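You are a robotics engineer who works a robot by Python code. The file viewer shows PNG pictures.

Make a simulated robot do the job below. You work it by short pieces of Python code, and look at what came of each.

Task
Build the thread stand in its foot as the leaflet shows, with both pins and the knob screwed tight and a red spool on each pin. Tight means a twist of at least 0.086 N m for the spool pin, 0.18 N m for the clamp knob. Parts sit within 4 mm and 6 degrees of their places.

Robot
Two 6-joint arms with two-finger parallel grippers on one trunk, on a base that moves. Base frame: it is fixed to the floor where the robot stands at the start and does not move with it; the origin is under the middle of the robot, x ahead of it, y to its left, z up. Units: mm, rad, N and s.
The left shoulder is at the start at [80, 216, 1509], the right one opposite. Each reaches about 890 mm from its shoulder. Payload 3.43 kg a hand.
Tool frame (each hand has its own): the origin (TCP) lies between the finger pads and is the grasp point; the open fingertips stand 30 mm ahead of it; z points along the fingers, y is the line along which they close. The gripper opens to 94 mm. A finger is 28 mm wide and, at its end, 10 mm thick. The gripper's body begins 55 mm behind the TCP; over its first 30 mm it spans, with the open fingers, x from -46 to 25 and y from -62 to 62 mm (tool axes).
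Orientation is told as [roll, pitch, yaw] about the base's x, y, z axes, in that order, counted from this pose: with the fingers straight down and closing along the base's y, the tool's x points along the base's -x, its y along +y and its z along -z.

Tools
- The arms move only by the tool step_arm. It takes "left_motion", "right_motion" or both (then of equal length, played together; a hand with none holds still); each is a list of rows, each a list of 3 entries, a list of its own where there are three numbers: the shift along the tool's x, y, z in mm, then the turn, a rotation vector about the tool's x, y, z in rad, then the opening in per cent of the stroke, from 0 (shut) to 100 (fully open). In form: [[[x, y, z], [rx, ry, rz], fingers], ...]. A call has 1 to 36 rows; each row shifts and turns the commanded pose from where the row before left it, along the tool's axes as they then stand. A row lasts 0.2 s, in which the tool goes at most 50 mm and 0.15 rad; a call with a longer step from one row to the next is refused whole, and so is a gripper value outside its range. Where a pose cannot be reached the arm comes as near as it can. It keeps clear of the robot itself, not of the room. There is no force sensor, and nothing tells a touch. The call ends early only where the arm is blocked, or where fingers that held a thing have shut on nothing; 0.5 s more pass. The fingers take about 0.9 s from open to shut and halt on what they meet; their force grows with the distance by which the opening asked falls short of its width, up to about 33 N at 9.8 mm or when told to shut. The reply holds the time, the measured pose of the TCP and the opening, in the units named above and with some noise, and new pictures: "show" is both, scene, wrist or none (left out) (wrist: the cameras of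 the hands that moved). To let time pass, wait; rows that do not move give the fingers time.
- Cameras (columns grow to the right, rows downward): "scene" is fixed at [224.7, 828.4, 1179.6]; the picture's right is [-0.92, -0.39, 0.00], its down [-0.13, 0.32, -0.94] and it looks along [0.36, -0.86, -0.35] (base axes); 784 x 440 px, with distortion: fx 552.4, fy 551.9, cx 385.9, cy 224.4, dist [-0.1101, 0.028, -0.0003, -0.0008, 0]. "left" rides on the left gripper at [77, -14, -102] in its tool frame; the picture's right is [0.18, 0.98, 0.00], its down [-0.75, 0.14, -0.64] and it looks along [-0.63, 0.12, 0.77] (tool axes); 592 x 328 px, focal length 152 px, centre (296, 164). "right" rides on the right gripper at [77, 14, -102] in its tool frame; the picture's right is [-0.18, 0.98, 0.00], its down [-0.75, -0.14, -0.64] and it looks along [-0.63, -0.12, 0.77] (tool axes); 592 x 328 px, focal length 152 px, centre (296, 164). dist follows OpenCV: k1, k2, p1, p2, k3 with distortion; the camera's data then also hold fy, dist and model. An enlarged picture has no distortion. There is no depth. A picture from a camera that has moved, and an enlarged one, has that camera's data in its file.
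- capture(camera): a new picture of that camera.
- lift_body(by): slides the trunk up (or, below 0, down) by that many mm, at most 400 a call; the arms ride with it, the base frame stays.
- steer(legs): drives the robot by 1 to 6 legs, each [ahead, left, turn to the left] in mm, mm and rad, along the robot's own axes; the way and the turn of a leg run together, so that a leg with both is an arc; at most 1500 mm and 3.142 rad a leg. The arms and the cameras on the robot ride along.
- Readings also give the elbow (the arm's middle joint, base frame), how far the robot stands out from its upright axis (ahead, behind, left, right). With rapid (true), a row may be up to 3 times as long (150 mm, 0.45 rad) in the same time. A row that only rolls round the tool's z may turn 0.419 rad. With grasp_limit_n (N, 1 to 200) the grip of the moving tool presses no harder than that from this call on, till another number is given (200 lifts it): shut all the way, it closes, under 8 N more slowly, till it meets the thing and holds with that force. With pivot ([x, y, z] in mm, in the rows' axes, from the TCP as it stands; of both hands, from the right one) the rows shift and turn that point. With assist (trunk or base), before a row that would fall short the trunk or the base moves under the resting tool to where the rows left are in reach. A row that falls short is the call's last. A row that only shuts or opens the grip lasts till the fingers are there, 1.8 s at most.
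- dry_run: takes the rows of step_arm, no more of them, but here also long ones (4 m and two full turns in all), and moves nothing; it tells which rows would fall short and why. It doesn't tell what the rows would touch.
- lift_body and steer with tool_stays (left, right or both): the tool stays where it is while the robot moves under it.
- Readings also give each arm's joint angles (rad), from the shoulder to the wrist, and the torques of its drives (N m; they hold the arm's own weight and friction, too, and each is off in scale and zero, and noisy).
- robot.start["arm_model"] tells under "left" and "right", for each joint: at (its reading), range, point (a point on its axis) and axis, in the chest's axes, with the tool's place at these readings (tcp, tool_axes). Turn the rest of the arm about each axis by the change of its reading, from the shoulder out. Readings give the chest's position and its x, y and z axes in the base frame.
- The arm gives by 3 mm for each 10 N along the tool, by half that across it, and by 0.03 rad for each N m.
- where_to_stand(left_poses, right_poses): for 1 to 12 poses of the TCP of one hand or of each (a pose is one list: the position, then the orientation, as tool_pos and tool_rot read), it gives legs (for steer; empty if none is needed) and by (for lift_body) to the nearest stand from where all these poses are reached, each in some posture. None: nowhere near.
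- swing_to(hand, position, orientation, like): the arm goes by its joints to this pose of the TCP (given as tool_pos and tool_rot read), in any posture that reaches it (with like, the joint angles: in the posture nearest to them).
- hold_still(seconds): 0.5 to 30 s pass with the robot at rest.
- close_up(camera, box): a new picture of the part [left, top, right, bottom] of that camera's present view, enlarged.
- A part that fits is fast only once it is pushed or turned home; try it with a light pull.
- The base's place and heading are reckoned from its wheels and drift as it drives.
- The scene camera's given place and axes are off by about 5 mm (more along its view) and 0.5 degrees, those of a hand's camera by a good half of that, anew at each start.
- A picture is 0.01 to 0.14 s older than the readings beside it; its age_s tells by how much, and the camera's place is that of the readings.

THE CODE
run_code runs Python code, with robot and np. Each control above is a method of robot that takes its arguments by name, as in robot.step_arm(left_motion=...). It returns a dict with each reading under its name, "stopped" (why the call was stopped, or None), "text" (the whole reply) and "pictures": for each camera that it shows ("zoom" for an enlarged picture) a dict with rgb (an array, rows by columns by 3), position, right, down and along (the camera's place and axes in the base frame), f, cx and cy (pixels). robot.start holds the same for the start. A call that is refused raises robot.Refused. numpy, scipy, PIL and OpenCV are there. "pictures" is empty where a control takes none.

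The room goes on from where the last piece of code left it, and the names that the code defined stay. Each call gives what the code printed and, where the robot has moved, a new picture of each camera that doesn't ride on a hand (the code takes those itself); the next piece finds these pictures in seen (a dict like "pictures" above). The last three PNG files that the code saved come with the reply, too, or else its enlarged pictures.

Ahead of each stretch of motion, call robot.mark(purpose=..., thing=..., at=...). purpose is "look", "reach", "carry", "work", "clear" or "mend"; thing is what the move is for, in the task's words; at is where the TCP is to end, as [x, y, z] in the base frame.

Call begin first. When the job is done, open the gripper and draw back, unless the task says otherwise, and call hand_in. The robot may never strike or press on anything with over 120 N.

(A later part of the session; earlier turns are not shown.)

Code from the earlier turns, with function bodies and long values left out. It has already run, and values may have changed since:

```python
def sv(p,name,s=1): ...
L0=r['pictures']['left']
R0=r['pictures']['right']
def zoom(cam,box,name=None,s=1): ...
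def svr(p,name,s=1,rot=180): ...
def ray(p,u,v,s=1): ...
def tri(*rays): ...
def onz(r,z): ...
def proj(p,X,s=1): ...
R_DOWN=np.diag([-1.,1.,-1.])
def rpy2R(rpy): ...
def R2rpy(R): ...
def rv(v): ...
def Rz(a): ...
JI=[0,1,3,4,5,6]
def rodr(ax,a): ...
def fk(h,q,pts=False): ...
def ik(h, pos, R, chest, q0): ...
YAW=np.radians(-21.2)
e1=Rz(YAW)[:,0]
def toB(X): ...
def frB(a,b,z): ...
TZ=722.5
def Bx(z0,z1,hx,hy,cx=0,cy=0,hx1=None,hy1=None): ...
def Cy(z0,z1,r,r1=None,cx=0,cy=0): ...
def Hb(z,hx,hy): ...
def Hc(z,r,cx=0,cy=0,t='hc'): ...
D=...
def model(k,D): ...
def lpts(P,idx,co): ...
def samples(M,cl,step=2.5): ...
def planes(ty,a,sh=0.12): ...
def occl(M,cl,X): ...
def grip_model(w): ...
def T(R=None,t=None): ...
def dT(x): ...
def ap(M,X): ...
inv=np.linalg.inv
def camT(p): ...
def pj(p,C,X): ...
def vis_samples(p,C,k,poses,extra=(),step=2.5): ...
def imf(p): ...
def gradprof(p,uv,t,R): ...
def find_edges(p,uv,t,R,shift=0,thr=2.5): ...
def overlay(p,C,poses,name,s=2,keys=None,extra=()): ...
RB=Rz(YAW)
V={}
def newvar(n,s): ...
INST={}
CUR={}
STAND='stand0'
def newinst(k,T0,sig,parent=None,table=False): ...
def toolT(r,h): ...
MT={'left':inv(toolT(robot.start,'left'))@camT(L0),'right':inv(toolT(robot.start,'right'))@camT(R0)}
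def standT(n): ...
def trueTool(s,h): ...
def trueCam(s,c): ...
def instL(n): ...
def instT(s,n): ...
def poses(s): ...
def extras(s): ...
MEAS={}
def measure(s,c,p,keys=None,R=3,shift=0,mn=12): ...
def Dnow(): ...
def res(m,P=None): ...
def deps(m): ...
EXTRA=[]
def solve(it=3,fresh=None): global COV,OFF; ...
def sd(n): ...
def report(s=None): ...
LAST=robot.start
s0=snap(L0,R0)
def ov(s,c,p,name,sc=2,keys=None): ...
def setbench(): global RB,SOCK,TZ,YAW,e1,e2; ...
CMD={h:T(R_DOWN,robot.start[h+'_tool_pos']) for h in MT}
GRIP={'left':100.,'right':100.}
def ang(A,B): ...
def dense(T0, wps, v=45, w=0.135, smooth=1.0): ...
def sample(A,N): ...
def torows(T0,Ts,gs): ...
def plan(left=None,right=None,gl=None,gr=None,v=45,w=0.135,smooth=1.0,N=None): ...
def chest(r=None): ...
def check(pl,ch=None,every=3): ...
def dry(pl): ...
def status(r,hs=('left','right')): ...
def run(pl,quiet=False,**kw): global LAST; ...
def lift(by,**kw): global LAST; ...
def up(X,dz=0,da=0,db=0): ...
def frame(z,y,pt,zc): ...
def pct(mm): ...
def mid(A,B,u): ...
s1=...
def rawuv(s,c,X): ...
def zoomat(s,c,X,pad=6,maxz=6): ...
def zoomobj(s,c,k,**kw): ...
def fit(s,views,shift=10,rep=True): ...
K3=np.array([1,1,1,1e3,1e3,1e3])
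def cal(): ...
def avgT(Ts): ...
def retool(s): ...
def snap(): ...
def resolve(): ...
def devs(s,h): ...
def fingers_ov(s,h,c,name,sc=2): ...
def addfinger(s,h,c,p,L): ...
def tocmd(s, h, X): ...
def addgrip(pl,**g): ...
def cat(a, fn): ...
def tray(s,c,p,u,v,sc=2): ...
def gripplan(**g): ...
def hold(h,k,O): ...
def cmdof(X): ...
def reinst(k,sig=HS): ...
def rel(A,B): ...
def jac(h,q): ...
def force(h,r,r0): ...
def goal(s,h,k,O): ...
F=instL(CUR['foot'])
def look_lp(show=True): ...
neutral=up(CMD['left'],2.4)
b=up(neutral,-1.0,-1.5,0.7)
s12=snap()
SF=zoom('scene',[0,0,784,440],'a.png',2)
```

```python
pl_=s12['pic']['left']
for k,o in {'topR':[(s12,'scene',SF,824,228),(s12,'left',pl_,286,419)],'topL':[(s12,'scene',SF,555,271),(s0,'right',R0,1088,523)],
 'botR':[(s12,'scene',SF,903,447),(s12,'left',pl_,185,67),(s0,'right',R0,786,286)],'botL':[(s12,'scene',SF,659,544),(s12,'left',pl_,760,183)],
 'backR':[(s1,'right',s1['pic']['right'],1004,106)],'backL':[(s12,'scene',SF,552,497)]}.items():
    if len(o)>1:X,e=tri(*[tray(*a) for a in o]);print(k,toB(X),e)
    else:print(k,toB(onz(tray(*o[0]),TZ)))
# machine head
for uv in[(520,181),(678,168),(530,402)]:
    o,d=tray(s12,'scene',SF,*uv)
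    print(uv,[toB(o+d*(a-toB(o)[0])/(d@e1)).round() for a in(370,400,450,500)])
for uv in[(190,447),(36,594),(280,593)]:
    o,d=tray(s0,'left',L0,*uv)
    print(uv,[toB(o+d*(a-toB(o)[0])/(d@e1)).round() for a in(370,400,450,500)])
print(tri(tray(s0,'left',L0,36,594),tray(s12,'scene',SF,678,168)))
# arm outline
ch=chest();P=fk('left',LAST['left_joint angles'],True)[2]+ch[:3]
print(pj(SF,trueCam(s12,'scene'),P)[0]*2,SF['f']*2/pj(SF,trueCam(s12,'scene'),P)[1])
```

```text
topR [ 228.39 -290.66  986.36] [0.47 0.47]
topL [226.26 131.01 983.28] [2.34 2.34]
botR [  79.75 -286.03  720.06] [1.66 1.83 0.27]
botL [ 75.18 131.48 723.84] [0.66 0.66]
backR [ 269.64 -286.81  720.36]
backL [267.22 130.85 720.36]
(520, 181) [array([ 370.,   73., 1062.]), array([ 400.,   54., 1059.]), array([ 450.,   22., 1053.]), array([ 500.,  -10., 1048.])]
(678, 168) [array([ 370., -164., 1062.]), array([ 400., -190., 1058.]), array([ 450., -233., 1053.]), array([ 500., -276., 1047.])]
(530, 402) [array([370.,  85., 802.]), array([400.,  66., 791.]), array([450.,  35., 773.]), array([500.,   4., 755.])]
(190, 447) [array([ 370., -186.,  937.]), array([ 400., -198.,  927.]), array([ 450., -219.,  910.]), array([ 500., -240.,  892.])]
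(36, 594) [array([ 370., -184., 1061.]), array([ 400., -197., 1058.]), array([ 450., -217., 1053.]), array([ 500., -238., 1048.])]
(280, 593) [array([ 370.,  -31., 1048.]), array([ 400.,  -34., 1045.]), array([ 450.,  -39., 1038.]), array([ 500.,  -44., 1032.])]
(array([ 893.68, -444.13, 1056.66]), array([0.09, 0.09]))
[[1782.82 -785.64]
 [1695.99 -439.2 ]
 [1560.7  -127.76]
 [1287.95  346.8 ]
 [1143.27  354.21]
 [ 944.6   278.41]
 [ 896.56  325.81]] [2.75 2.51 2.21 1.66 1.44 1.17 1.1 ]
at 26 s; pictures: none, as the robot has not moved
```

```python
from scipy.spatial import cKDTree
lv=np.array([151,0,265.]);ll=np.linalg.norm(lv);lv/=ll
LEAF=([Bx(0,ll,2,211)],T(RB@np.array([[lv[2],0,lv[0]],[0,1,0],[-lv[0],0,lv[2]]]),frB(78,-78.5,TZ)))
def surf(M,step=4):
    out=[]
    for ty,a in M:
        if ty[0]=='h':continue
        for t in np.linspace(0,1,max(int((a[5]-a[2])/step),1)+1):
            hx,hy,z=a[3]*(1-t)+a[6]*t,a[4]*(1-t)+a[7]*t,a[2]*(1-t)+a[5]*t
            for f in (np.linspace(0,1,max(int(max(hx,hy)/step),1)+1) if t in(0,1) else [1]):
                if ty=='c':
                    ph=np.linspace(0,2*np.pi,max(int(2*np.pi*hx*f/step),6));out+=[[a[0]+f*hx*np.cos(p),a[1]+f*hx*np.sin(p),z] for p in ph]
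                else:
                    for s in(1,-1):
                        out+=[[a[0]+u,a[1]+s*f*hy,z] for u in np.linspace(-f*hx,f*hx,max(int(2*hx*f/step),1)+1)]+[[a[0]+s*f*hx,a[1]+u,z] for u in np.linspace(-f*hy,f*hy,max(int(2*hy*f/step),1)+1)]
    return np.array(out)
FIX={'leaflet':cKDTree(np.r_[ap(LEAF[1],surf(LEAF[0])),ap(T(RB,frB(173,-78,TZ)),surf([Bx(0,3,96,210)],8)),ap(T(RB,frB(215,-78,TZ)),surf([Bx(0,200,54,170,hx1=25)],8))]),
     'machine':cKDTree(ap(T(RB,frB(0,0,0)),surf([Bx(780,1057,100,126,512,-77),Bx(700,805,100,620,473,0)],10)))}
def handpts(h,w):
    y=-15 if h=='left' else 15
    return {'fingers':surf([Bx(4,30,14,5,0,s*(w/2+5)) for s in(1,-1)]+[Bx(-55,4,15,10,0,s*(w/2+8)) for s in(1,-1)],5),
            'body':surf([Bx(-85,-55,35.5,max(50,w/2+15),-10.5,0),Bx(-115,-85,36,48,-10,0),Cy(-205,-115,42)],8),
            'cam':surf([Bx(-140,-93,22,18,84,y),Bx(-145,-115,20,10,50,y)],8)}
def clearance(pl,ch=None,lim=45,q0=None,jl=True):
    ch=ch or chest();S=standT(STAND);trees=dict(FIX)
    for k,n in CUR.items():
        if INST[n]['parent'] is None:trees[k]=cKDTree(ap(instL(n),surf(model(k,D))))
    N=len(next(iter(pl.values()))[0]);best={};clouds={}
    for h in MT:
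        Ts,gs=pl.get(h,([CMD[h]]*N,[GRIP[h]]*N));q=np.array(q0[h] if q0 and h in q0 else LAST[h+'_joint angles']);clouds[h]=[];Q=[]
        held={k:ap(instL(n),surf(model(k,D))) for k,n in CUR.items() if INST[n]['parent']==h}
        hp=handpts(h,max(gs[0]*.94,LAST[h+'_gripper_width'] if gs[0]==0 else 0));hp.update(held);E=0
        for i,X in enumerate(Ts):
            q,e=ik(h,X[:3,3],X[:3,:3],ch,q);E=max(E,e);Q.append(q);P=ap(S,fk(h,q,True)[2]@Rz(ch[3]).T+ch[:3])
            parts={k:(ap(S@X,p),0) for k,p in hp.items()}
            parts.update(upper=(np.linspace(P[1],P[3],25),53),fore=(np.r_[np.linspace(P[3],P[4],8),np.linspace(P[4],P[5],16)],43))
            clouds[h].append(parts)
            if h not in pl and i:continue
            for k,(pts,rad) in parts.items():
                for o,t in trees.items():
                    d=t.query(pts,distance_upper_bound=lim+rad)[0].min()-rad
                    if d<best.get((h,k,o),(lim,))[0]:best[(h,k,o)]=(d,i)
                d=pts[:,2].min()-rad-TZ
                if d<best.get((h,k,'table'),(lim,))[0]:best[(h,k,'table')]=(d,i)
        Q=np.array(Q)[:,JI]
        if h in pl and jl:print(h,N,'rows ikerr %.1f'%E,'qmin',Q.min(0),'qmax',Q.max(0),'qend',Q[-1])
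    for i in range(0,N,2):
        for k,(p,r1) in clouds['left'][i].items():
            t=cKDTree(p)
            for k2,(p2,r2) in clouds['right'][i].items():
                d=t.query(p2,distance_upper_bound=200)[0].min()-r1-r2
                if d<best.get(('LR',k,k2),(80,))[0]:best[('LR',k,k2)]=(d,i)
    print('; '.join(f'{k[0][0]}.{k[1]}-{k[2]} {d:.0f}@{i}' for k,(d,i) in sorted(best.items(),key=lambda x:x[1][0])))
def release(k,s,sig=[2,2,2,.03,.03,.03]): newinst(k,instT(s,CUR[k]),sig)
newinst('lp',up(F,5.5),[1,1,1,.03,.03,.03]);s12['inst']=dict(CUR)
v=[('left',zoomat(s12,'left',ap(F,[[0,0,45],[0,0,180]])),['lp','foot']),('scene',zoomobj(s12,'scene',['lp','foot']),['lp','foot'])]
fit(s12,v,8);print(rel(instL(CUR['foot']),instL(CUR['lp'])))
def vert(a,b,z,yaw): return T(Rz(YAW+np.radians(yaw))@R_DOWN,frB(a,b,z))
LP=instL(CUR['lp']);pre=hold('right','arm',LP@T(t=[0,0,212]))
c=CMD['right'];w1=up(c,35);w2=mid(c,pre,.5);w2[:3,3]=frB(-115,-230,930);w3=up(pre,22,-25,-60)
l1=up(CMD['left'],70,-55);park=vert(-40,340,950,60);l2=mid(l1,park,.45);l2[:3,3]=frB(-85,160,960)
pl=plan(left=[(l1,30),l2,park],right=[(w1,15),(w2,30),(w3,35),(up(pre,15),25),(pre,15)],smooth=2)
clearance(pl);dry(pl);sv(SF,'a.png',.5)
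```

```text
s12 left lp n=157/157 med=0.27 in=0.96
  s12 left foot n=32/32 med=0.12 in=0.91
  s12 scene lp n=159/163 med=0.15 in=0.96
  s12 scene foot n=188/188 med=0.14 in=0.98
[-0.34  0.45  5.42 -0.26  3.57 16.72]
left 22 rows ikerr 0.0 qmin [-0.66  0.1   1.05 -0.23 -1.8   0.3 ] qmax [ 0.02  0.74  1.87 -0.   -0.91  0.66] qend [ 0.02  0.74  1.05 -0.   -1.78  0.66]
right 22 rows ikerr 0.0 qmin [ 0.02 -0.09  1.37  0.49 -1.99  0.96] qmax [ 1.06  0.34  2.05  0.67 -1.75  2.11] qend [ 0.02  0.34  1.67  0.58 -1.75  2.1 ]
r.arm-table 1@0; r.fingers-table 4@0; l.fingers-lp 11@0; r.arm-lp 12@21; r.fingers-lp 19@21; l.body-lp 30@0
every row is in reach
at 26 s; pictures: scene, a.png
```

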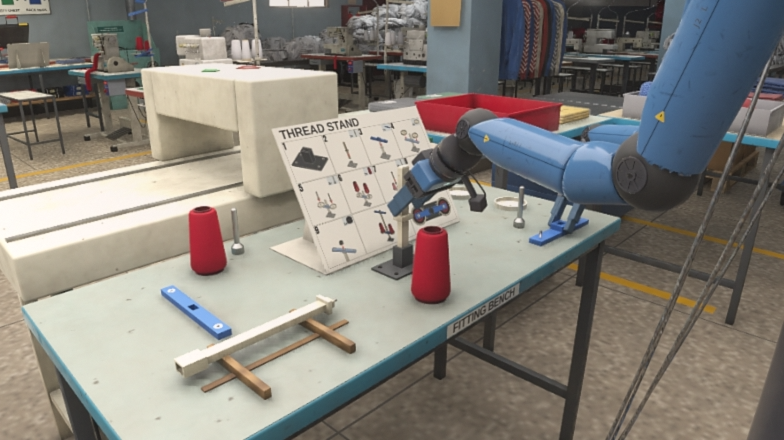

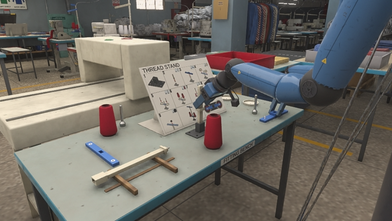

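```python
robot.mark(purpose='carry',thing='spool arm',at=pre[:3,3].tolist())
r=run(pl)
reinst('arm',[2,1,2,.02,.04,.02]);s13=snap();LP=instL(CUR['lp'])
ks=['lp','foot','arm']
v=[('right',zoomobj(s13,'right',['arm','foot']),ks),('right',zoomat(s13,'right',ap(LP,[[0,0,220]])),ks),('scene',zoomobj(s13,'scene',ks),ks),('scene',zoomat(s13,'scene',ap(LP,[[0,0,200]])),ks)]
fit(s13,v,8);print(devs(s13,'right'));print(V[CUR['arm']]*K3)
P=poses(s13);print(rel(P['foot'],P['lp']),rel(P['lp'],P['arm']))
ov(s13,'right',v[1][1],'a.png');ov(s13,'scene',v[2][1],'b.png');ov(s13,'scene',v[3][1],'c.png')
```

```text
left: t=30.8 B=[-38.8  338.28 952.1 ] dev=[ 1.2  -1.72  2.1 ] drot=[-0.5  -0.87  5.02] w=50.2 q=[ 0.02  0.73  1.06  0.   -1.79  0.66] tq=[ 1.72 21.49  8.15 -0.21  0.15 -0.15]
right: t=30.8 B=[  0.21  -8.46 973.8 ] dev=[-0.8   1.6   0.85] drot=[-0.21  0.36 -3.37] w=31.7 q=[ 0.02  0.34  1.68  0.58 -1.75  2.1 ] tq=[ 0.35 13.75  5.3   0.82  0.34 -0.18]
  chest [-0.2, 0.3, 1368.7] stopped: None
  s13 right arm n=212/214 med=0.22 in=0.93
  s13 right arm n=146/148 med=0.13 in=0.97
  s13 scene lp n=220/232 med=0.24 in=0.94
  s13 scene foot n=187/187 med=0.18 in=0.99
  s13 scene arm n=348/355 med=0.31 in=0.83
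  s13 scene lp n=138/158 med=0.16 in=0.96
  s13 scene arm n=500/514 med=0.38 in=0.90
[-0.28  1.34  0.88  0.03  0.96 -2.33]
[ 0.12 -0.01 -0.21 -2.09 -3.13  3.07]
[-0.24  0.51  5.48  0.92  0.63 10.13] [  0.21   1.49 213.08  -4.26   3.95   0.58]
at 31 s; pictures: scene, a.png, b.png, c.png
```

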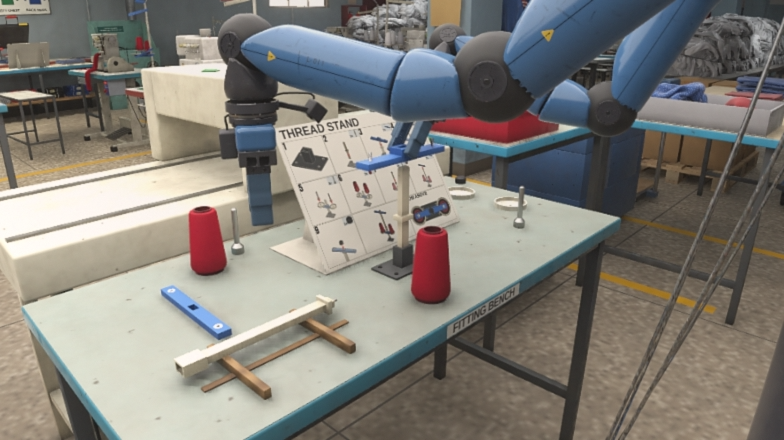

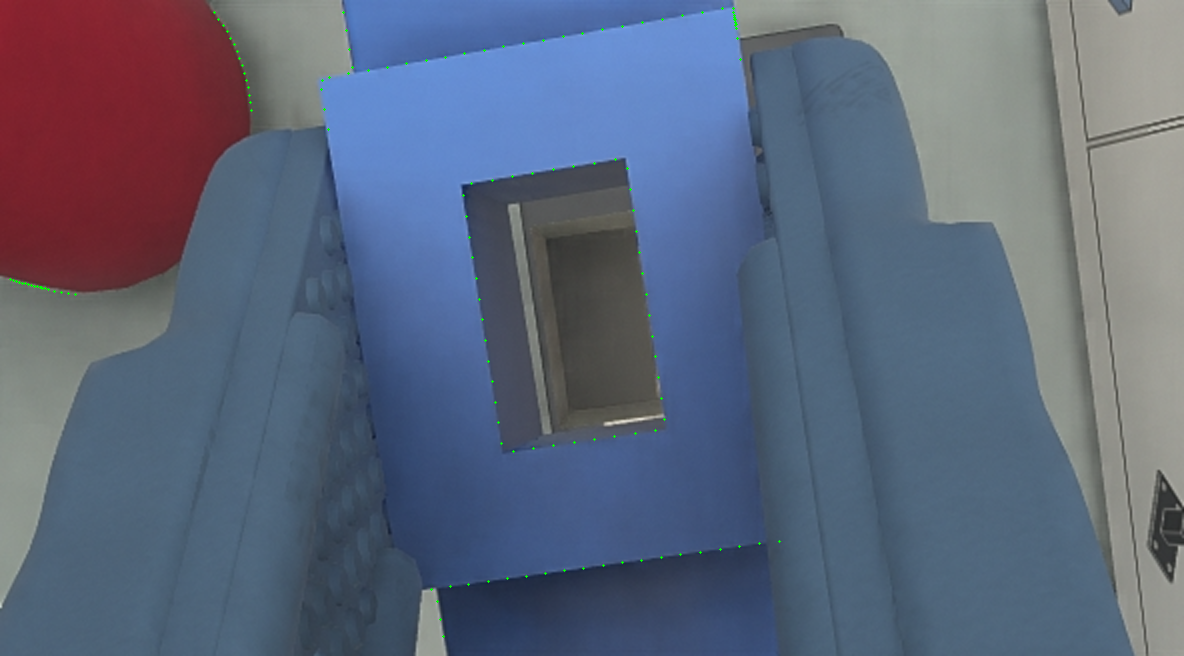

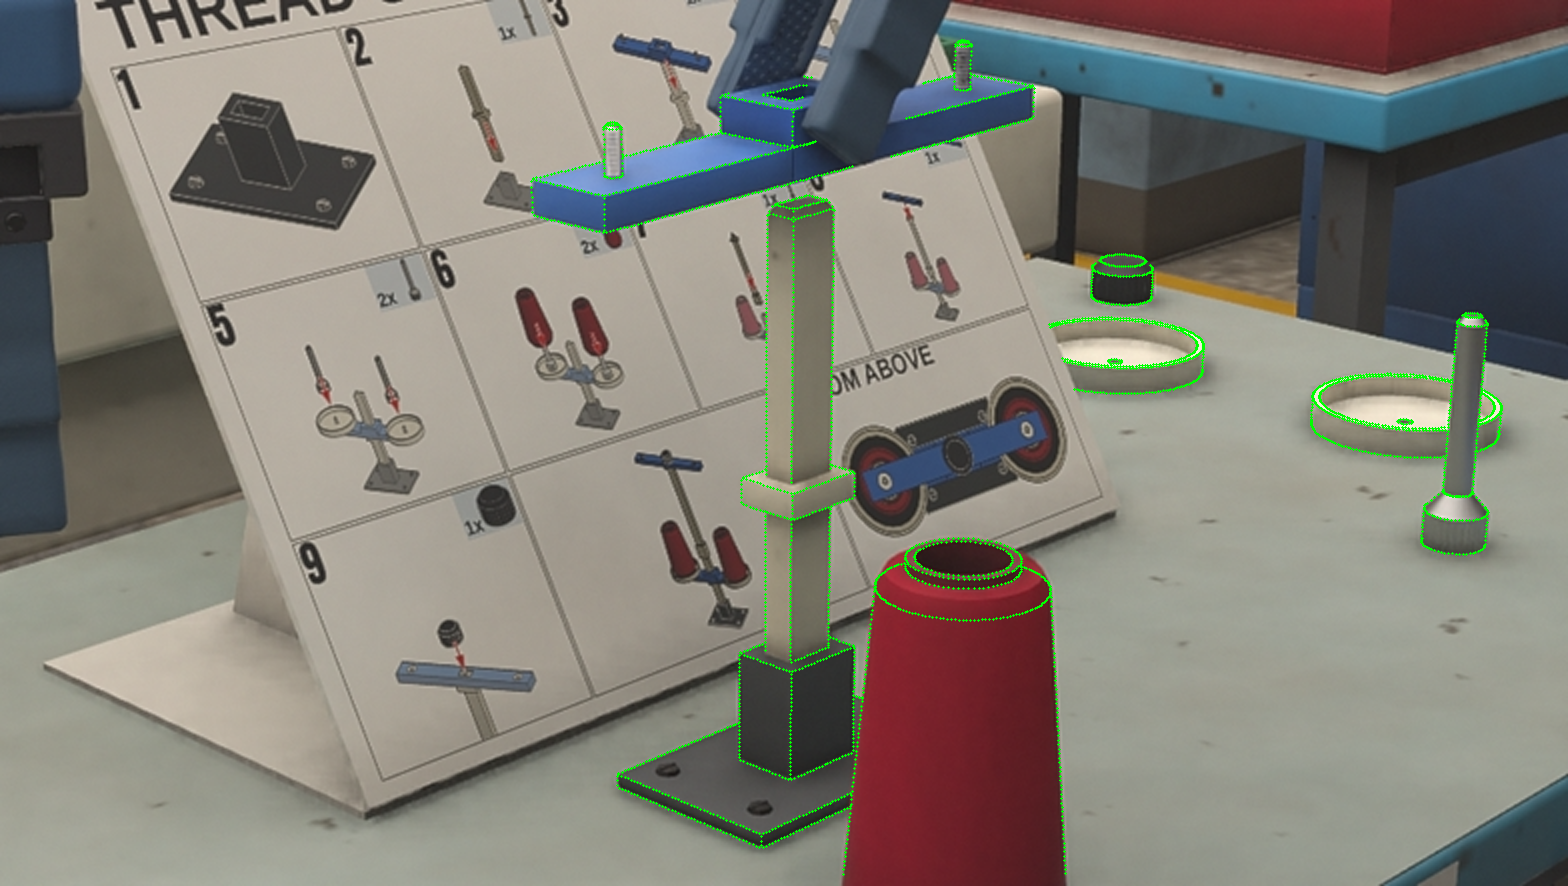

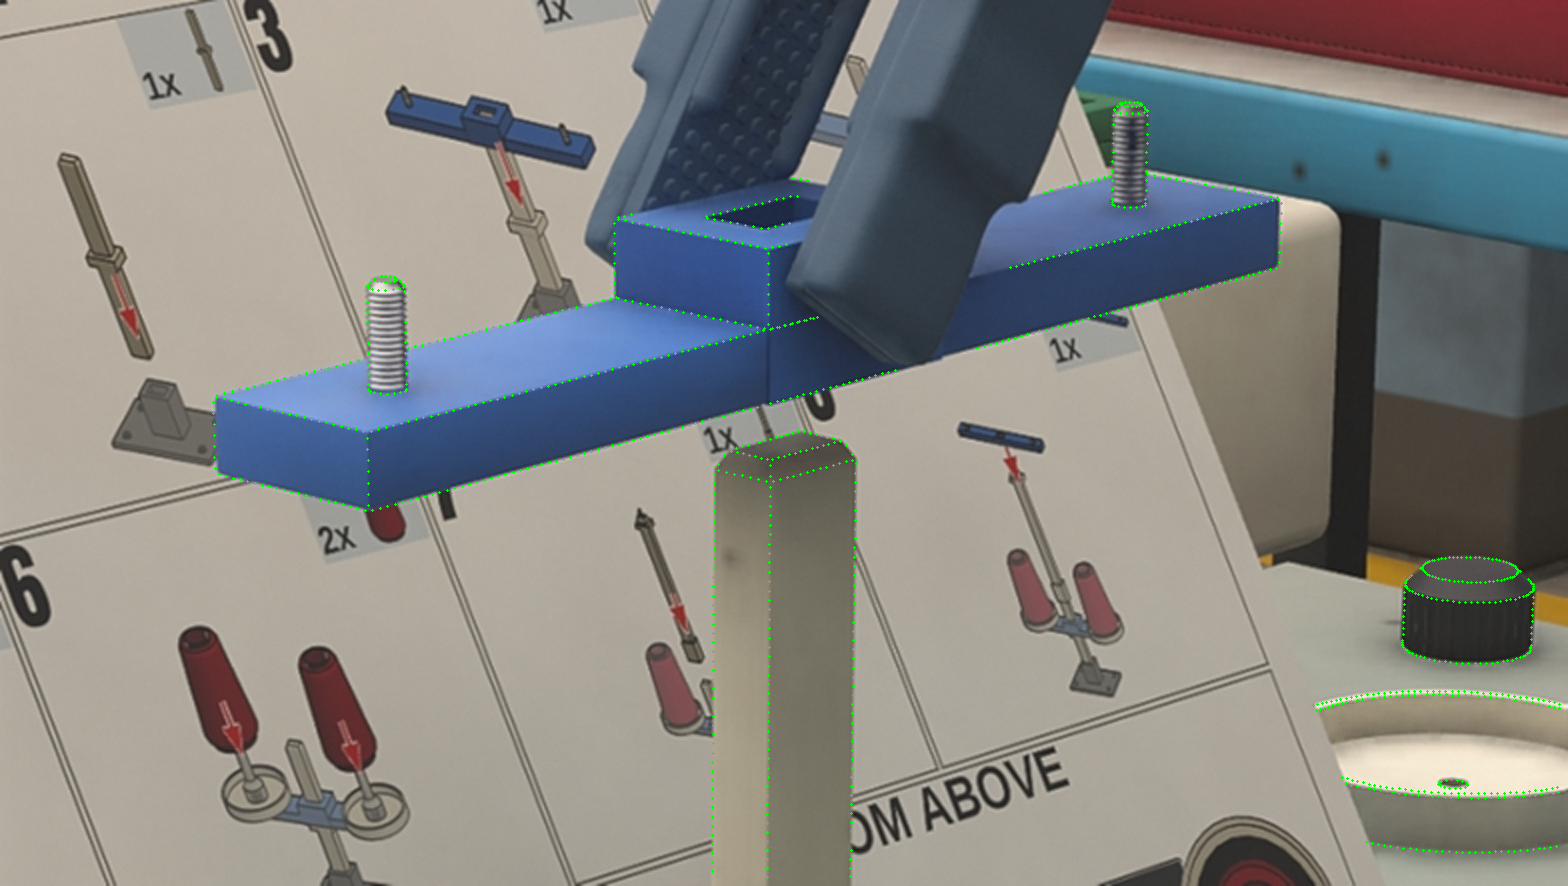

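```python
LP=instL(CUR['lp']);ztop=ap(LP,[0,0,200.2])[2]
cs=[ap(inv(LP),onz(tray(s13,'right',v[1][1],*uv),ztop)) for uv in((547,238),(568,411))];print(cs)
if abs(cs[0][0]+4.4)<.8 and abs(cs[0][1]+cs[1][1])<1.4:
    a=goal(s13,'right','arm',LP@T(t=[0,0,205]));b=goal(s13,'right','arm',LP@T(t=[0,0,186]))
    robot.mark(purpose='carry',thing='spool arm',at=b[:3,3].tolist())
    r=run(plan(right=[a,b],v=5));print(force('right',r,s13['r']))
    if abs(r['right_tool_pos'][2]-b[2,3]-.9)<2.5:
        b=goal(s13,'right','arm',LP@T(t=[0,0,160]))
        r=run(plan(right=[b],v=10));print(force('right',r,s13['r']))
    reinst('arm',[2,1,2,.02,.04,.02]);reinst('lp',[.3,.3,.2,.01,.01,.02]);s14=snap()
    v=[('right',zoomobj(s14,'right',['arm','foot']),ks),('right',zoomat(s14,'right',ap(LP,[[0,0,200]])),ks),('scene',zoomobj(s14,'scene',ks),ks),('scene',zoomat(s14,'scene',ap(LP,[[0,0,160]])),ks)]
    fit(s14,v,8,False);print(devs(s14,'right'));print(V[CUR['arm']]*K3)
    P=poses(s14);print(rel(P['foot'],P['lp']),rel(P['lp'],P['arm']))
    ov(s14,'right',v[1][1],'a.png',1);ov(s14,'scene',v[3][1],'c.png',1)
```

```text
[array([ -4.79,   9.22, 200.19]), array([ -5.31,  -7.51, 200.2 ])]
at 31 s; pictures: none, as the robot has not moved
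```

```python
def ring(z0,z1,X,Y,hx,hy): return [Bx(z0,z1,(X-hx)/2,Y,s*(X+hx)/2,0) for s in(1,-1)]+[Bx(z0,z1,X,(Y-hy)/2,0,s*(Y+hy)/2) for s in(1,-1)]
def omodel(k):
    if k=='arm':return ring(0,12,16,105,6,10)+ring(0,24,16.2,20,6,10)+model(k,D)[3:]
    if k=='guide':return ring(0,12,12,105,6,10)
    if k[:3]=='spo':return [Cy(0,14,30,35.3),Cy(14,125,35.3,26),Cy(125,128,17.5)]
    return model(k,D)
_vs=vis_samples
def vis_samples(p,C,k,poses,extra=(),step=2.5):
    return _vs(p,C,k,{k:poses[k]},[(omodel(k2),poses[k2]) for k2 in poses if k2!=k]+list(extra),step)
reinst('lp',[.3,.3,.2,.01,.01,.02]);s13['inst']=dict(CUR)
v=v+[('right',zoomobj(s13,'right','spool1'),['spool1']),('right',zoomobj(s13,'right',['up','guide']),['up','guide'])]
fit(s13,v,5);print(devs(s13,'right'));print(V[CUR['arm']]*K3)
P=poses(s13);print(rel(P['foot'],P['lp']),rel(P['lp'],P['arm']))
LP=instL(CUR['lp']);ztop=ap(LP,[0,0,200.2])[2]
print([ap(inv(LP),onz(tray(s13,'right',v[1][1],*uv),ztop)) for uv in((547,238),(568,411))])
ov(s13,'right',v[1][1],'a.png')
```

```text
s13 right lp n=28/33 med=0.56 in=0.71
  s13 right foot n=16/16 med=0.11 in=1.00
  s13 right arm n=212/214 med=0.22 in=0.94
  s13 right lp n=30/43 med=0.20 in=0.83
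  s13 right foot n=19/19 med=0.13 in=1.00
  s13 right arm n=146/148 med=0.11 in=0.97
  s13 scene lp n=219/232 med=0.21 in=0.93
  s13 scene foot n=191/191 med=0.17 in=0.99
  s13 scene arm n=347/353 med=0.31 in=0.82
  s13 scene lp n=139/158 med=0.13 in=0.94
  s13 scene arm n=502/514 med=0.35 in=0.90
  s13 right spool1 n=234/275 med=0.78 in=0.67
  s13 right up n=79/79 med=0.09 in=1.00
[-0.05  1.25  0.79  0.71 -0.31 -0.67]
[ 0.13 -0.02 -0.31 -1.54 -3.27  3.66]
[-0.1   0.16  5.23  3.22  3.47  4.9 ] [ -0.2    2.16 213.15  -6.07   0.63   7.3 ]
[array([ -5.17,   9.85, 200.15]), array([ -5.56,  -6.88, 200.2 ])]
at 31 s; pictures: a.png
```

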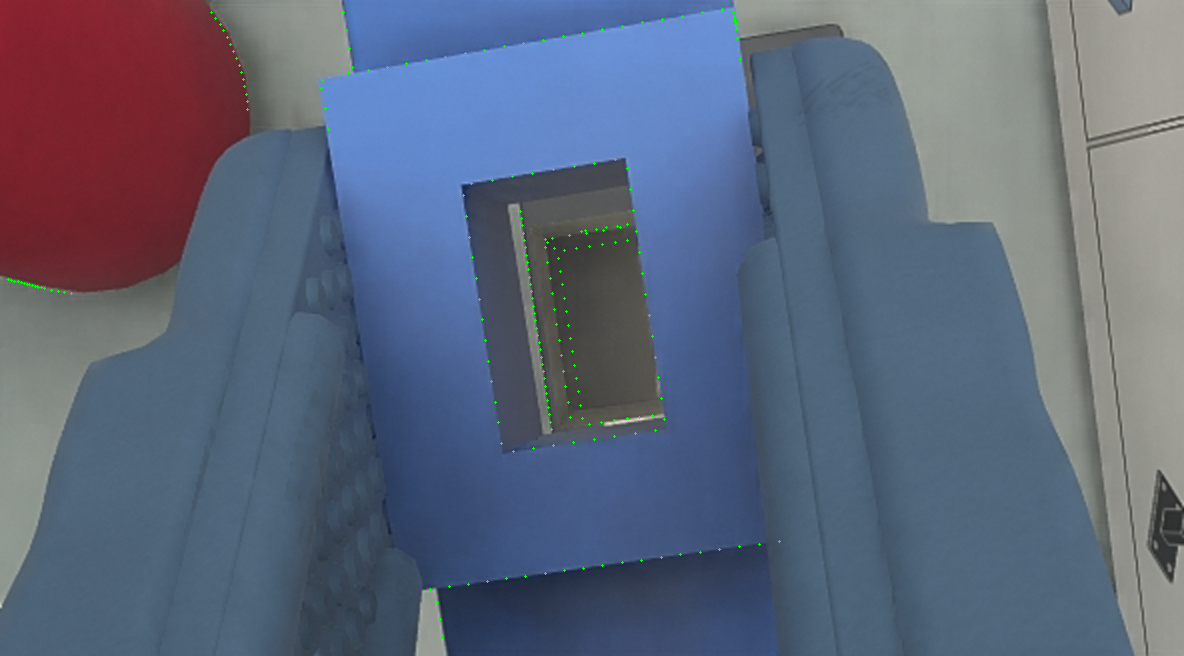

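```python
def addpts(s,c,p,k,L,sc=2,sg=0.7):
    n=s['inst'][k];vs=list(deps(dict(s=s,c=c,k=k)))
    def fn(): return ((pj(p,trueCam(s,c),ap(instT(s,n),[x for x,u,v in L]))[0]-np.array([[u/sc,v/sc] for x,u,v in L]))/sg).ravel()
    EXTRA.append((vs,fn));return fn
for i in(0,1):MEAS.pop((id(v[i][1]),'lp'),None)
fn=addpts(s13,'right',v[1][1],'lp',[([-4.35,8.35,200.2],547,238),([-4.35,-8.35,200.2],568,411)])
solve(12);print(fn());P=poses(s13);print(rel(P['foot'],P['lp']),rel(P['lp'],P['arm']))
LP=instL(CUR['lp'])
if np.abs(fn()).max()<3:
    a=goal(s13,'right','arm',LP@T(t=[0,0,205]));b=goal(s13,'right','arm',LP@T(t=[0,0,188]))
    robot.mark(purpose='carry',thing='spool arm',at=b[:3,3].tolist())
    r=run(plan(right=[a,b],v=5));print(force('right',r,s13['r']))
    if abs(r['right_tool_pos'][2]-b[2,3]-.9)<2.5:
        b=goal(s13,'right','arm',LP@T(t=[0,0,160]))
        r=run(plan(right=[b],v=10));print(force('right',r,s13['r']))
    reinst('arm',[2,1,2,.02,.04,.02]);reinst('lp',[.3,.3,.2,.01,.01,.02]);s14=snap()
    v=[('right',zoomobj(s14,'right',['arm','foot']),ks),('right',zoomat(s14,'right',ap(LP,[[0,0,200]])),ks),('scene',zoomobj(s14,'scene',ks),ks),('scene',zoomat(s14,'scene',ap(LP,[[0,0,160]])),ks)]
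    fit(s14,v,8,False);print(devs(s14,'right'));print(V[CUR['arm']]*K3)
    P=poses(s14);print(rel(P['foot'],P['lp']),rel(P['lp'],P['arm']))
    ov(s14,'right',v[1][1],'a.png',1);ov(s14,'scene',v[3][1],'c.png',1)
```

```text
[-1.54  0.74  0.95  0.21]
[-0.35  0.44  5.54 -0.82 -0.24  1.98] [  0.9    0.74 212.88  -2.06   4.51  10.01]
right: t=32.5 B=[  0.51  -9.21 948.6 ] dev=[0.64 1.69 0.55] drot=[ 4.74 -0.83 -0.37] w=31.7 q=[ 0.02  0.31  1.64  0.57 -1.68  2.07] tq=[ 0.13 12.62  5.26  0.8   0.39 -0.06]
  chest [-0.2, 0.4, 1368.7] stopped: None
[-2.99 -0.3  -0.82  0.17 -0.47 -0.48]
right: t=34.1 B=[ -0.58 -10.28 920.5 ] dev=[-0.45  0.64  0.45] drot=[4.74 0.8  0.78] w=31.7 q=[ 0.02  0.29  1.57  0.57 -1.61  2.02] tq=[ 0.66 13.18  5.37  0.87  0.48 -0.02]
  chest [1.1, 0.2, 1369.0] stopped: None
[-1.61 -0.88 -0.2   0.28 -0.26 -0.38]
[0.22 0.88 0.65 4.78 1.   0.17]
[ 0.03  0.04 -0.15  0.57 -1.63 -0.78]
[-0.35  0.46  5.65 -2.58 -2.16  3.91] [  0.39  -0.29 159.94   4.99   3.08  -0.11]
at 34 s; pictures: scene, a.png, c.png
```

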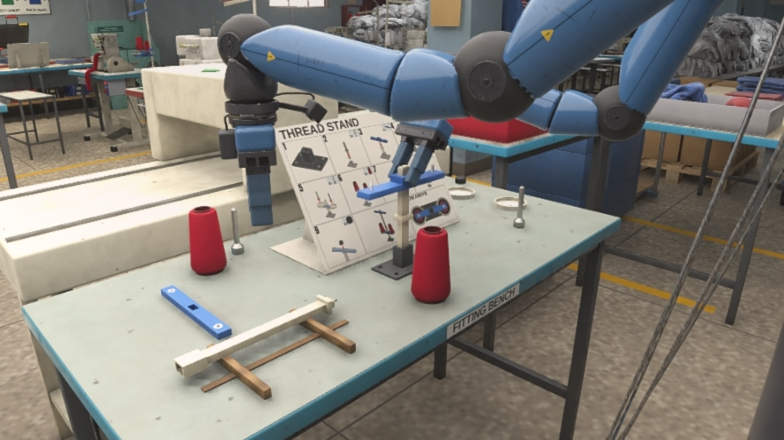

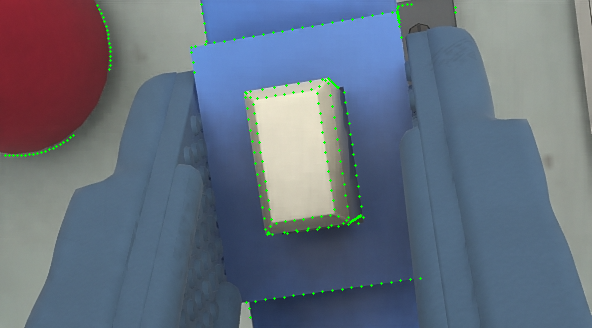

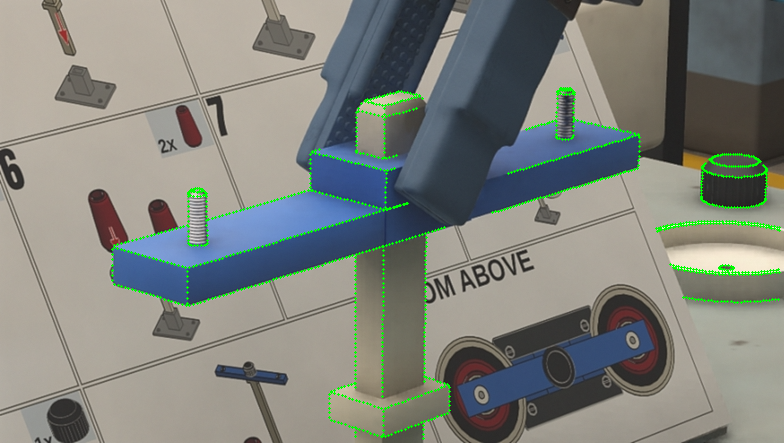

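```python
LP=instL(CUR['lp'])
a=goal(s14,'right','arm',LP@T(t=[0,0,112]));neutral=goal(s14,'right','arm',LP@T(t=[0,0,105]));b=up(neutral,-7,0,1)
pl=plan(right=[(a,14),(b,4)]);clearance(pl,lim=20)
robot.mark(purpose='work',thing='spool arm',at=b[:3,3].tolist())
r=run(pl);print(force('right',r,s14['r']))
def look_arm():
    reinst('arm',[2,1,2,.02,.04,.02]);reinst('lp',[.3,.3,.2,.01,.01,.02]);s=snap()
    v=[('right',zoomobj(s,'right',['arm','foot']),ks),('scene',zoomobj(s,'scene',ks),ks),('scene',zoomat(s,'scene',ap(LP,[[0,0,130]])),ks)]
    fit(s,v,8,False);print(devs(s,'right'));print(V[CUR['arm']]*K3)
    P=poses(s);print(rel(P['foot'],P['lp']),rel(P['lp'],P['arm']))
    ov(s,'scene',v[2][1],'c.png',1);return s
s15=look_arm()
```

```text
right 9 rows ikerr 0.0 qmin [ 0.01  0.27  1.4   0.56 -1.61  1.92] qmax [ 0.02  0.29  1.56  0.57 -1.46  2.01] qend [ 0.01  0.28  1.4   0.57 -1.46  1.92]
r.arm-lp 1@8; r.fingers-lp 4@8; r.body-lp 12@8
right: t=35.9 B=[  1.55  -9.12 865.2 ] dev=[2.05 0.47 7.03] drot=[ 7.74 -2.65 -1.91] w=31.7 q=[ 0.02  0.28  1.41  0.57 -1.47  1.93] tq=[ 0.95  8.58  0.82 -0.47  0.44 -0.28]
  chest [-2.6, -0.1, 1369.3] stopped: None
[  5.49   1.45 -14.31   0.19   0.42   0.61]
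[ 1.38  0.23  7.64  8.23 -1.4  -0.27]
[-0.07 -0.04 -0.17  1.52  0.    1.14]
[-0.29  0.55  5.42 -0.93  3.75  4.2 ] [  0.52   0.41 105.29   1.78  -6.43  -0.84]
at 36 s; pictures: scene, c.png
```

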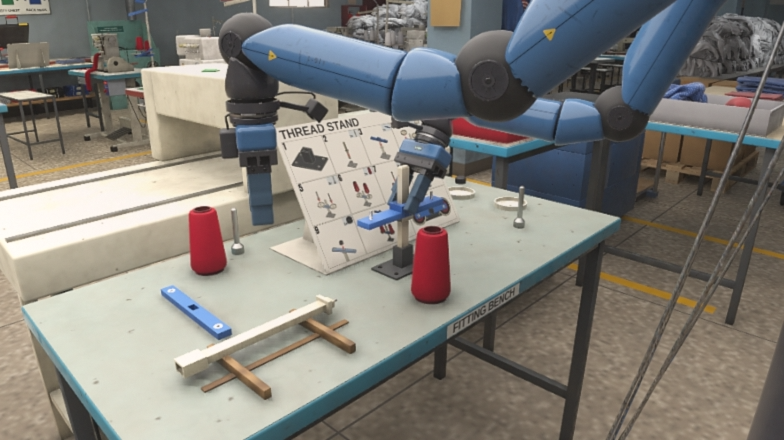

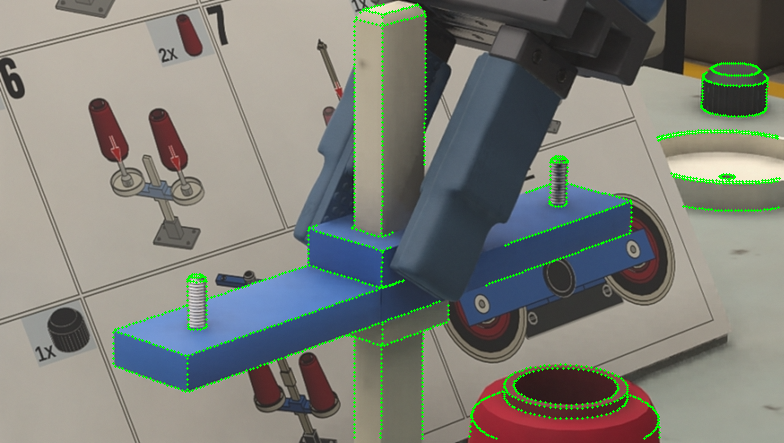

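```python
d1=toB(instL(CUR['dish1'])[:3,3]);print(d1)
newinst('arm',instT(s15,CUR['arm']),[1,1,.5,.02,.02,.02]);reinst('lp',[.3,.3,.2,.01,.01,.02])
p1=addgrip(plan(right=[up(neutral,-1)],v=6),right=100)
n=up(neutral,-1);w1=n@T(t=[0,0,-85]);preD=vert(d1[0],d1[1],TZ+32+40,-90);w2=mid(w1,preD,.7);w2[:3,3]=frB(10,-370,900)
pl=cat(p1,lambda:plan(right=[(w1,30),w2,(up(preD,35),40),(preD,25)],smooth=2))
clearance({'right':(pl['right'][0][3:],pl['right'][1][3:])});dry(pl)
```

```text
[  54.76 -478.65  719.75]
right 19 rows ikerr 0.0 qmin [ 0.01  0.24  0.95  0.   -1.95  1.19] qmax [ 0.75  0.51  1.7   0.57 -1.45  1.95] qend [ 0.75  0.51  0.95  0.   -1.45  1.19]
r.body-lp 12@0; r.body-arm 25@0; r.fingers-arm 28@0; r.fingers-dish1 30@18; r.fingers-lp 35@0; r.fingers-pinR 40@12; r.fingers-table 42@18
every row is in reach
at 36 s; pictures: scene
```

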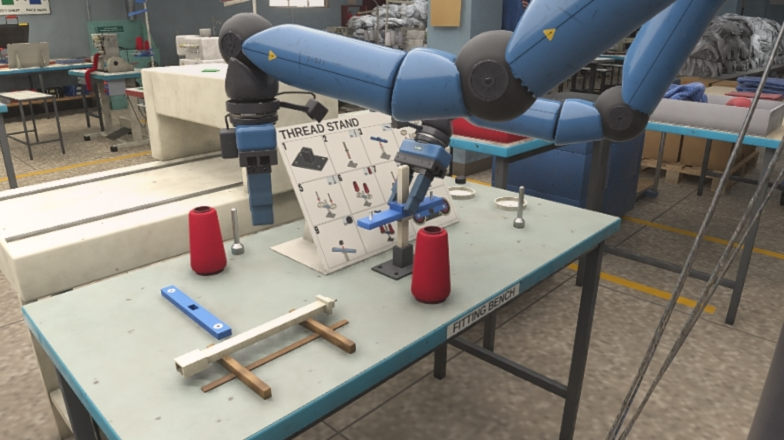

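```python
robot.mark(purpose='clear',thing='spool arm',at=n[:3,3].tolist())
n1=len(p1['right'][0]);r=run(p1,quiet=True)
robot.mark(purpose='reach',thing='first dish',at=preD[:3,3].tolist())
r=run({'right':(pl['right'][0][n1:],pl['right'][1][n1:])})
s16=snap()
v=[('right',zoomobj(s16,'right','dish1')),('right',zoomobj(s16,'right','pinR')),('right',zoomobj(s16,'right','dish2')),('scene',zoomobj(s16,'scene',ks),ks),('scene',zoomat(s16,'scene',ap(LP,[[0,0,130]])),ks)]
fit(s16,v,10);print(devs(s16,'right'));cal();setbench()
P=poses(s16);print(rel(P['foot'],P['lp']),rel(P['lp'],P['arm']))
ov(s16,'right',v[0][1],'a.png',1);ov(s16,'scene',v[4][1],'b.png',1)
```

```text
right: t=41.4 B=[  53.84 -477.82  792.3 ] dev=[-0.92  0.83 -0.06] drot=[3.   1.   3.01] w=94.1 q=[ 0.75  0.5   0.97  0.   -1.47  1.19] tq=[ 0.3  15.3   4.73  0.13 -0.12  0.01]
  chest [0.1, -0.8, 1369.5] stopped: None
  s16 right dish1 n=341/341 med=0.11 in=1.00
  s16 right pinR n=102/118 med=0.19 in=0.91
  s16 right dish2 n=228/236 med=0.10 in=0.99
  s16 scene lp n=176/179 med=0.12 in=0.98
  s16 scene foot n=188/189 med=0.16 in=0.99
  s16 scene arm n=389/419 med=0.24 in=0.88
  s16 scene lp n=232/234 med=0.16 in=0.99
  s16 scene arm n=551/598 med=0.27 in=0.93
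[0.22 0.94 0.81 1.19 3.6  3.41]
scene [ 3.32  1.09 -1.57 -1.02 -3.18  1.29] [0.48 0.23 0.48 0.19 0.43 0.2 ]
left [-4.16 -2.94  2.76 -1.9   3.19  3.33] [0.13 0.15 0.19 0.57 0.6  0.54]
right [ 1.64 -2.79  0.05  2.36 -1.   -2.21] [0.14 0.17 0.21 0.61 0.55 0.6 ]
tz [-2.72] [0.12]
stand0 [-0. -0. -0.  0. -0. -0.] [0. 0. 0. 0. 0. 0.]
[-0.22  0.58  5.43  0.79  0.65  4.45] [  0.46   0.09 105.23  -1.08   1.89  -2.27]
at 41 s; pictures: scene, a.png, b.png
```

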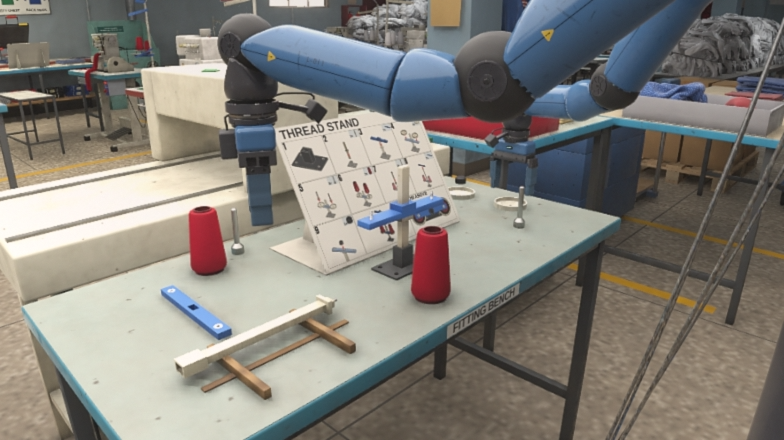

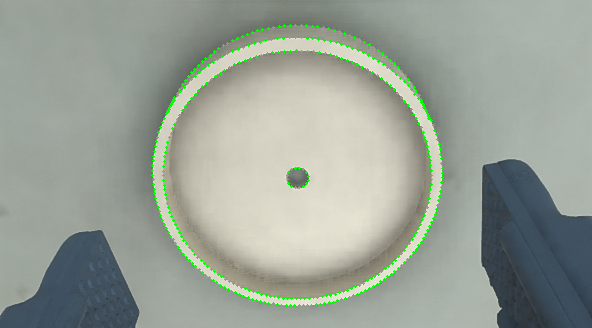

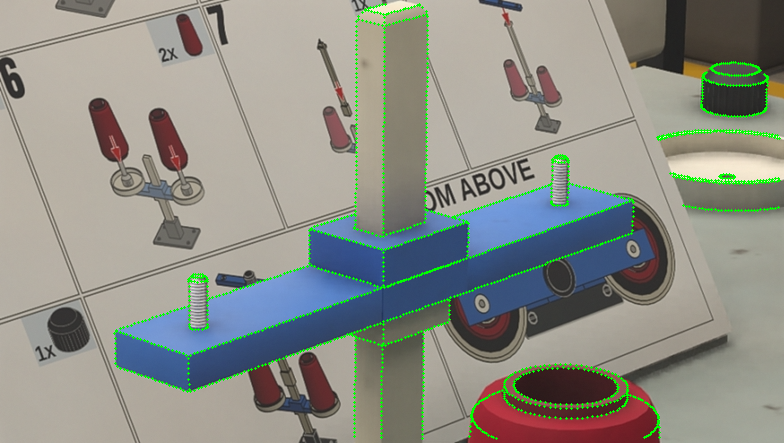

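```python
d1=toB(instL(CUR['dish1'])[:3,3]);g=tocmd(s16,'right',vert(d1[0],d1[1],TZ+32,-90))
robot.mark(purpose='reach',thing='first dish',at=g[:3,3].tolist())
r=run(addgrip(plan(right=[g],v=13),right=0),grasp_limit_n=22)
RS=[1.5,1.5,1.5,.03,.03,1e-4]
newinst('dish1',T(R_DOWN,[0,0,32]),RS,'right');s17=snap()
v=[('right',zoomobj(s17,'right','dish1')),('right',zoomobj(s17,'right','pinR')),('scene',zoomobj(s17,'scene','dish1'))]
fit(s17,v,8);print(devs(s17,'right'),V[CUR['dish1']]*K3)
ov(s17,'scene',v[2][1],'a.png',1)
def stud(sgn,z): return instL(CUR['arm'])@T(t=[0,sgn*85.05,z])
def holdround(k,O,yaw):
    # tool pose that puts the held round part's origin and axis on O, at a given tool yaw
    L=instL(CUR[k]);R0_=Rz(YAW+np.radians(yaw))@R_DOWN;a=R0_@L[:3,2];R=rv(np.cross(a,O[:3,2]))@R0_
    return T(R,O[:3,3]-R@L[:3,3])
pre=holdround('dish1',stud(1,28+12),-90);zc=pre[2,3]+8
w1=up(CMD['right'],50);w2=vert(0,-385,zc-8,-90);w3=vert(-92,-60,zc,-90);w4=vert(-85,60,zc,-90)
pl=plan(right=[(w1,25),w2,w3,(w4,35),(up(pre,8),25),(pre,10)],smooth=1.6);clearance(pl);dry(pl)
```

```text
right: t=46.2 B=[  54.93 -479.24  755.9 ] dev=[1.1  0.69 4.8 ] drot=[ 3.21  3.58 -4.88] w=0.0 q=[ 0.75  0.56  0.74 -0.   -1.3   1.2 ] tq=[ 0.2  12.19  1.58  0.45  0.41 -0.03]
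  chest [-0.4, 1.7, 1368.0] stopped: None
  s17 right dish1 n=11/306 med=1.00 in=0.55
  s17 right pinR n=93/105 med=0.29 in=0.95
  s17 scene dish1 n=34/179 med=0.67 in=0.68
  s17 scene dish2 n=177/186 med=0.19 in=0.88
  s17 scene pinR n=197/199 med=0.19 in=0.91
  s17 scene knob n=98/103 med=0.16 in=0.92
  s17 scene spool1 n=15/26 med=0.29 in=0.80
[ 2.01  0.87  5.3   0.63  5.58 -5.43] [ -1.42   1.61  -0.71   6.74 -15.24  -0.  ]
right 23 rows ikerr 0.0 qmin [-0.4   0.12  0.76 -0.   -2.    1.19] qmax [ 0.76  0.63  1.88  0.01 -1.3   2.34] qend [-0.34  0.63  1.09  0.01 -1.7   2.29]
r.dish1-table 4@0; r.fingers-table 6@0; r.dish1-arm 12@22; r.fingers-arm 14@22; r.dish1-lp 27@19; r.dish1-spool1 31@15; r.fingers-spool1 34@16; r.dish1-pinR 39@5; r.body-lp 42@18; L.cam-cam 56@18
every row is in reach
at 46 s; pictures: scene, a.png
```

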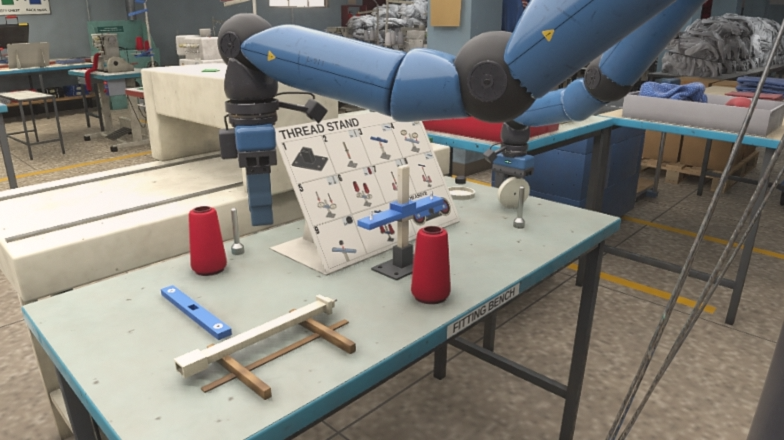

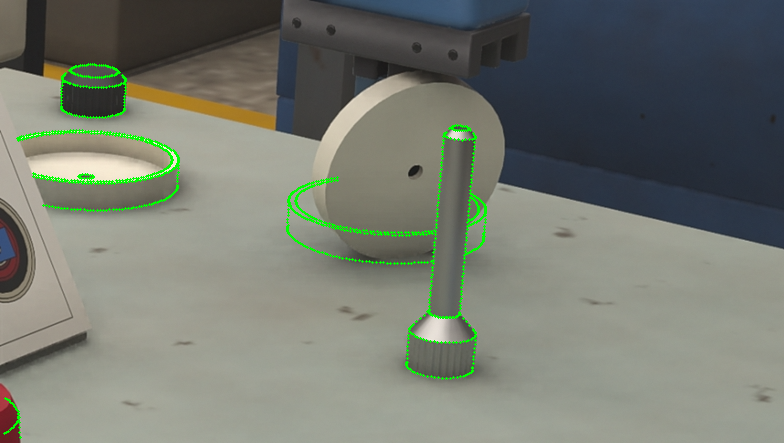

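```python
for key in [k for k,m in MEAS.items() if m['s'] is s17 and m['k']=='dish1']:MEAS.pop(key)
print(r['text'])
pS=zoom('scene',[465,160,565,216],'a.png',2);sv(s17['pic']['right'],'b.png',2);pR=zoom('right',[200,70,400,210],'c.png',2)
```

```text
time_s: 46.2
left_tool_pos: [667.7, 226.9, 950.6]
left_tool_rot: [-0.001, 0.0, 0.679]
left_gripper_width: 50.2
left_joint angles: [0.019, 0.733, 0.0, 1.056, 0.002, -1.787, 0.66]
left_joint torques: [2.07, 21.49, 0.09, 8.66, -0.12, 0.1, -0.14]
left_elbow: [353.6, 219.0, 1121.0]
right_tool_pos: [458.3, -570.2, 755.9]
right_tool_rot: [0.0, 0.002, -1.951]
right_gripper_width: 0.0
right_joint angles: [0.754, 0.56, 0.0, 0.737, -0.002, -1.299, 1.197]
right_joint torques: [0.2, 12.19, -0.73, 1.58, 0.45, 0.41, -0.03]
right_elbow: [244.2, -369.6, 1078.6]
right joints allow a turn about the tool's z of: [1.745, -4.189]
trunk travel left (down, up): [-700.0, 140.0]
robot x, y, heading: [-2.4, 2.8, 0.001]
stands out: [717.0, 332.0, 304.0, 624.0]
chest position: [-0.4, 1.7, 1368.0]
chest axes: [[1.0, 0.0, 0.0005], [0.0, 1.0, -0.0007], [-0.0005, 0.0007, 1.0]]
at 46 s; pictures: a.png, b.png, c.png
```

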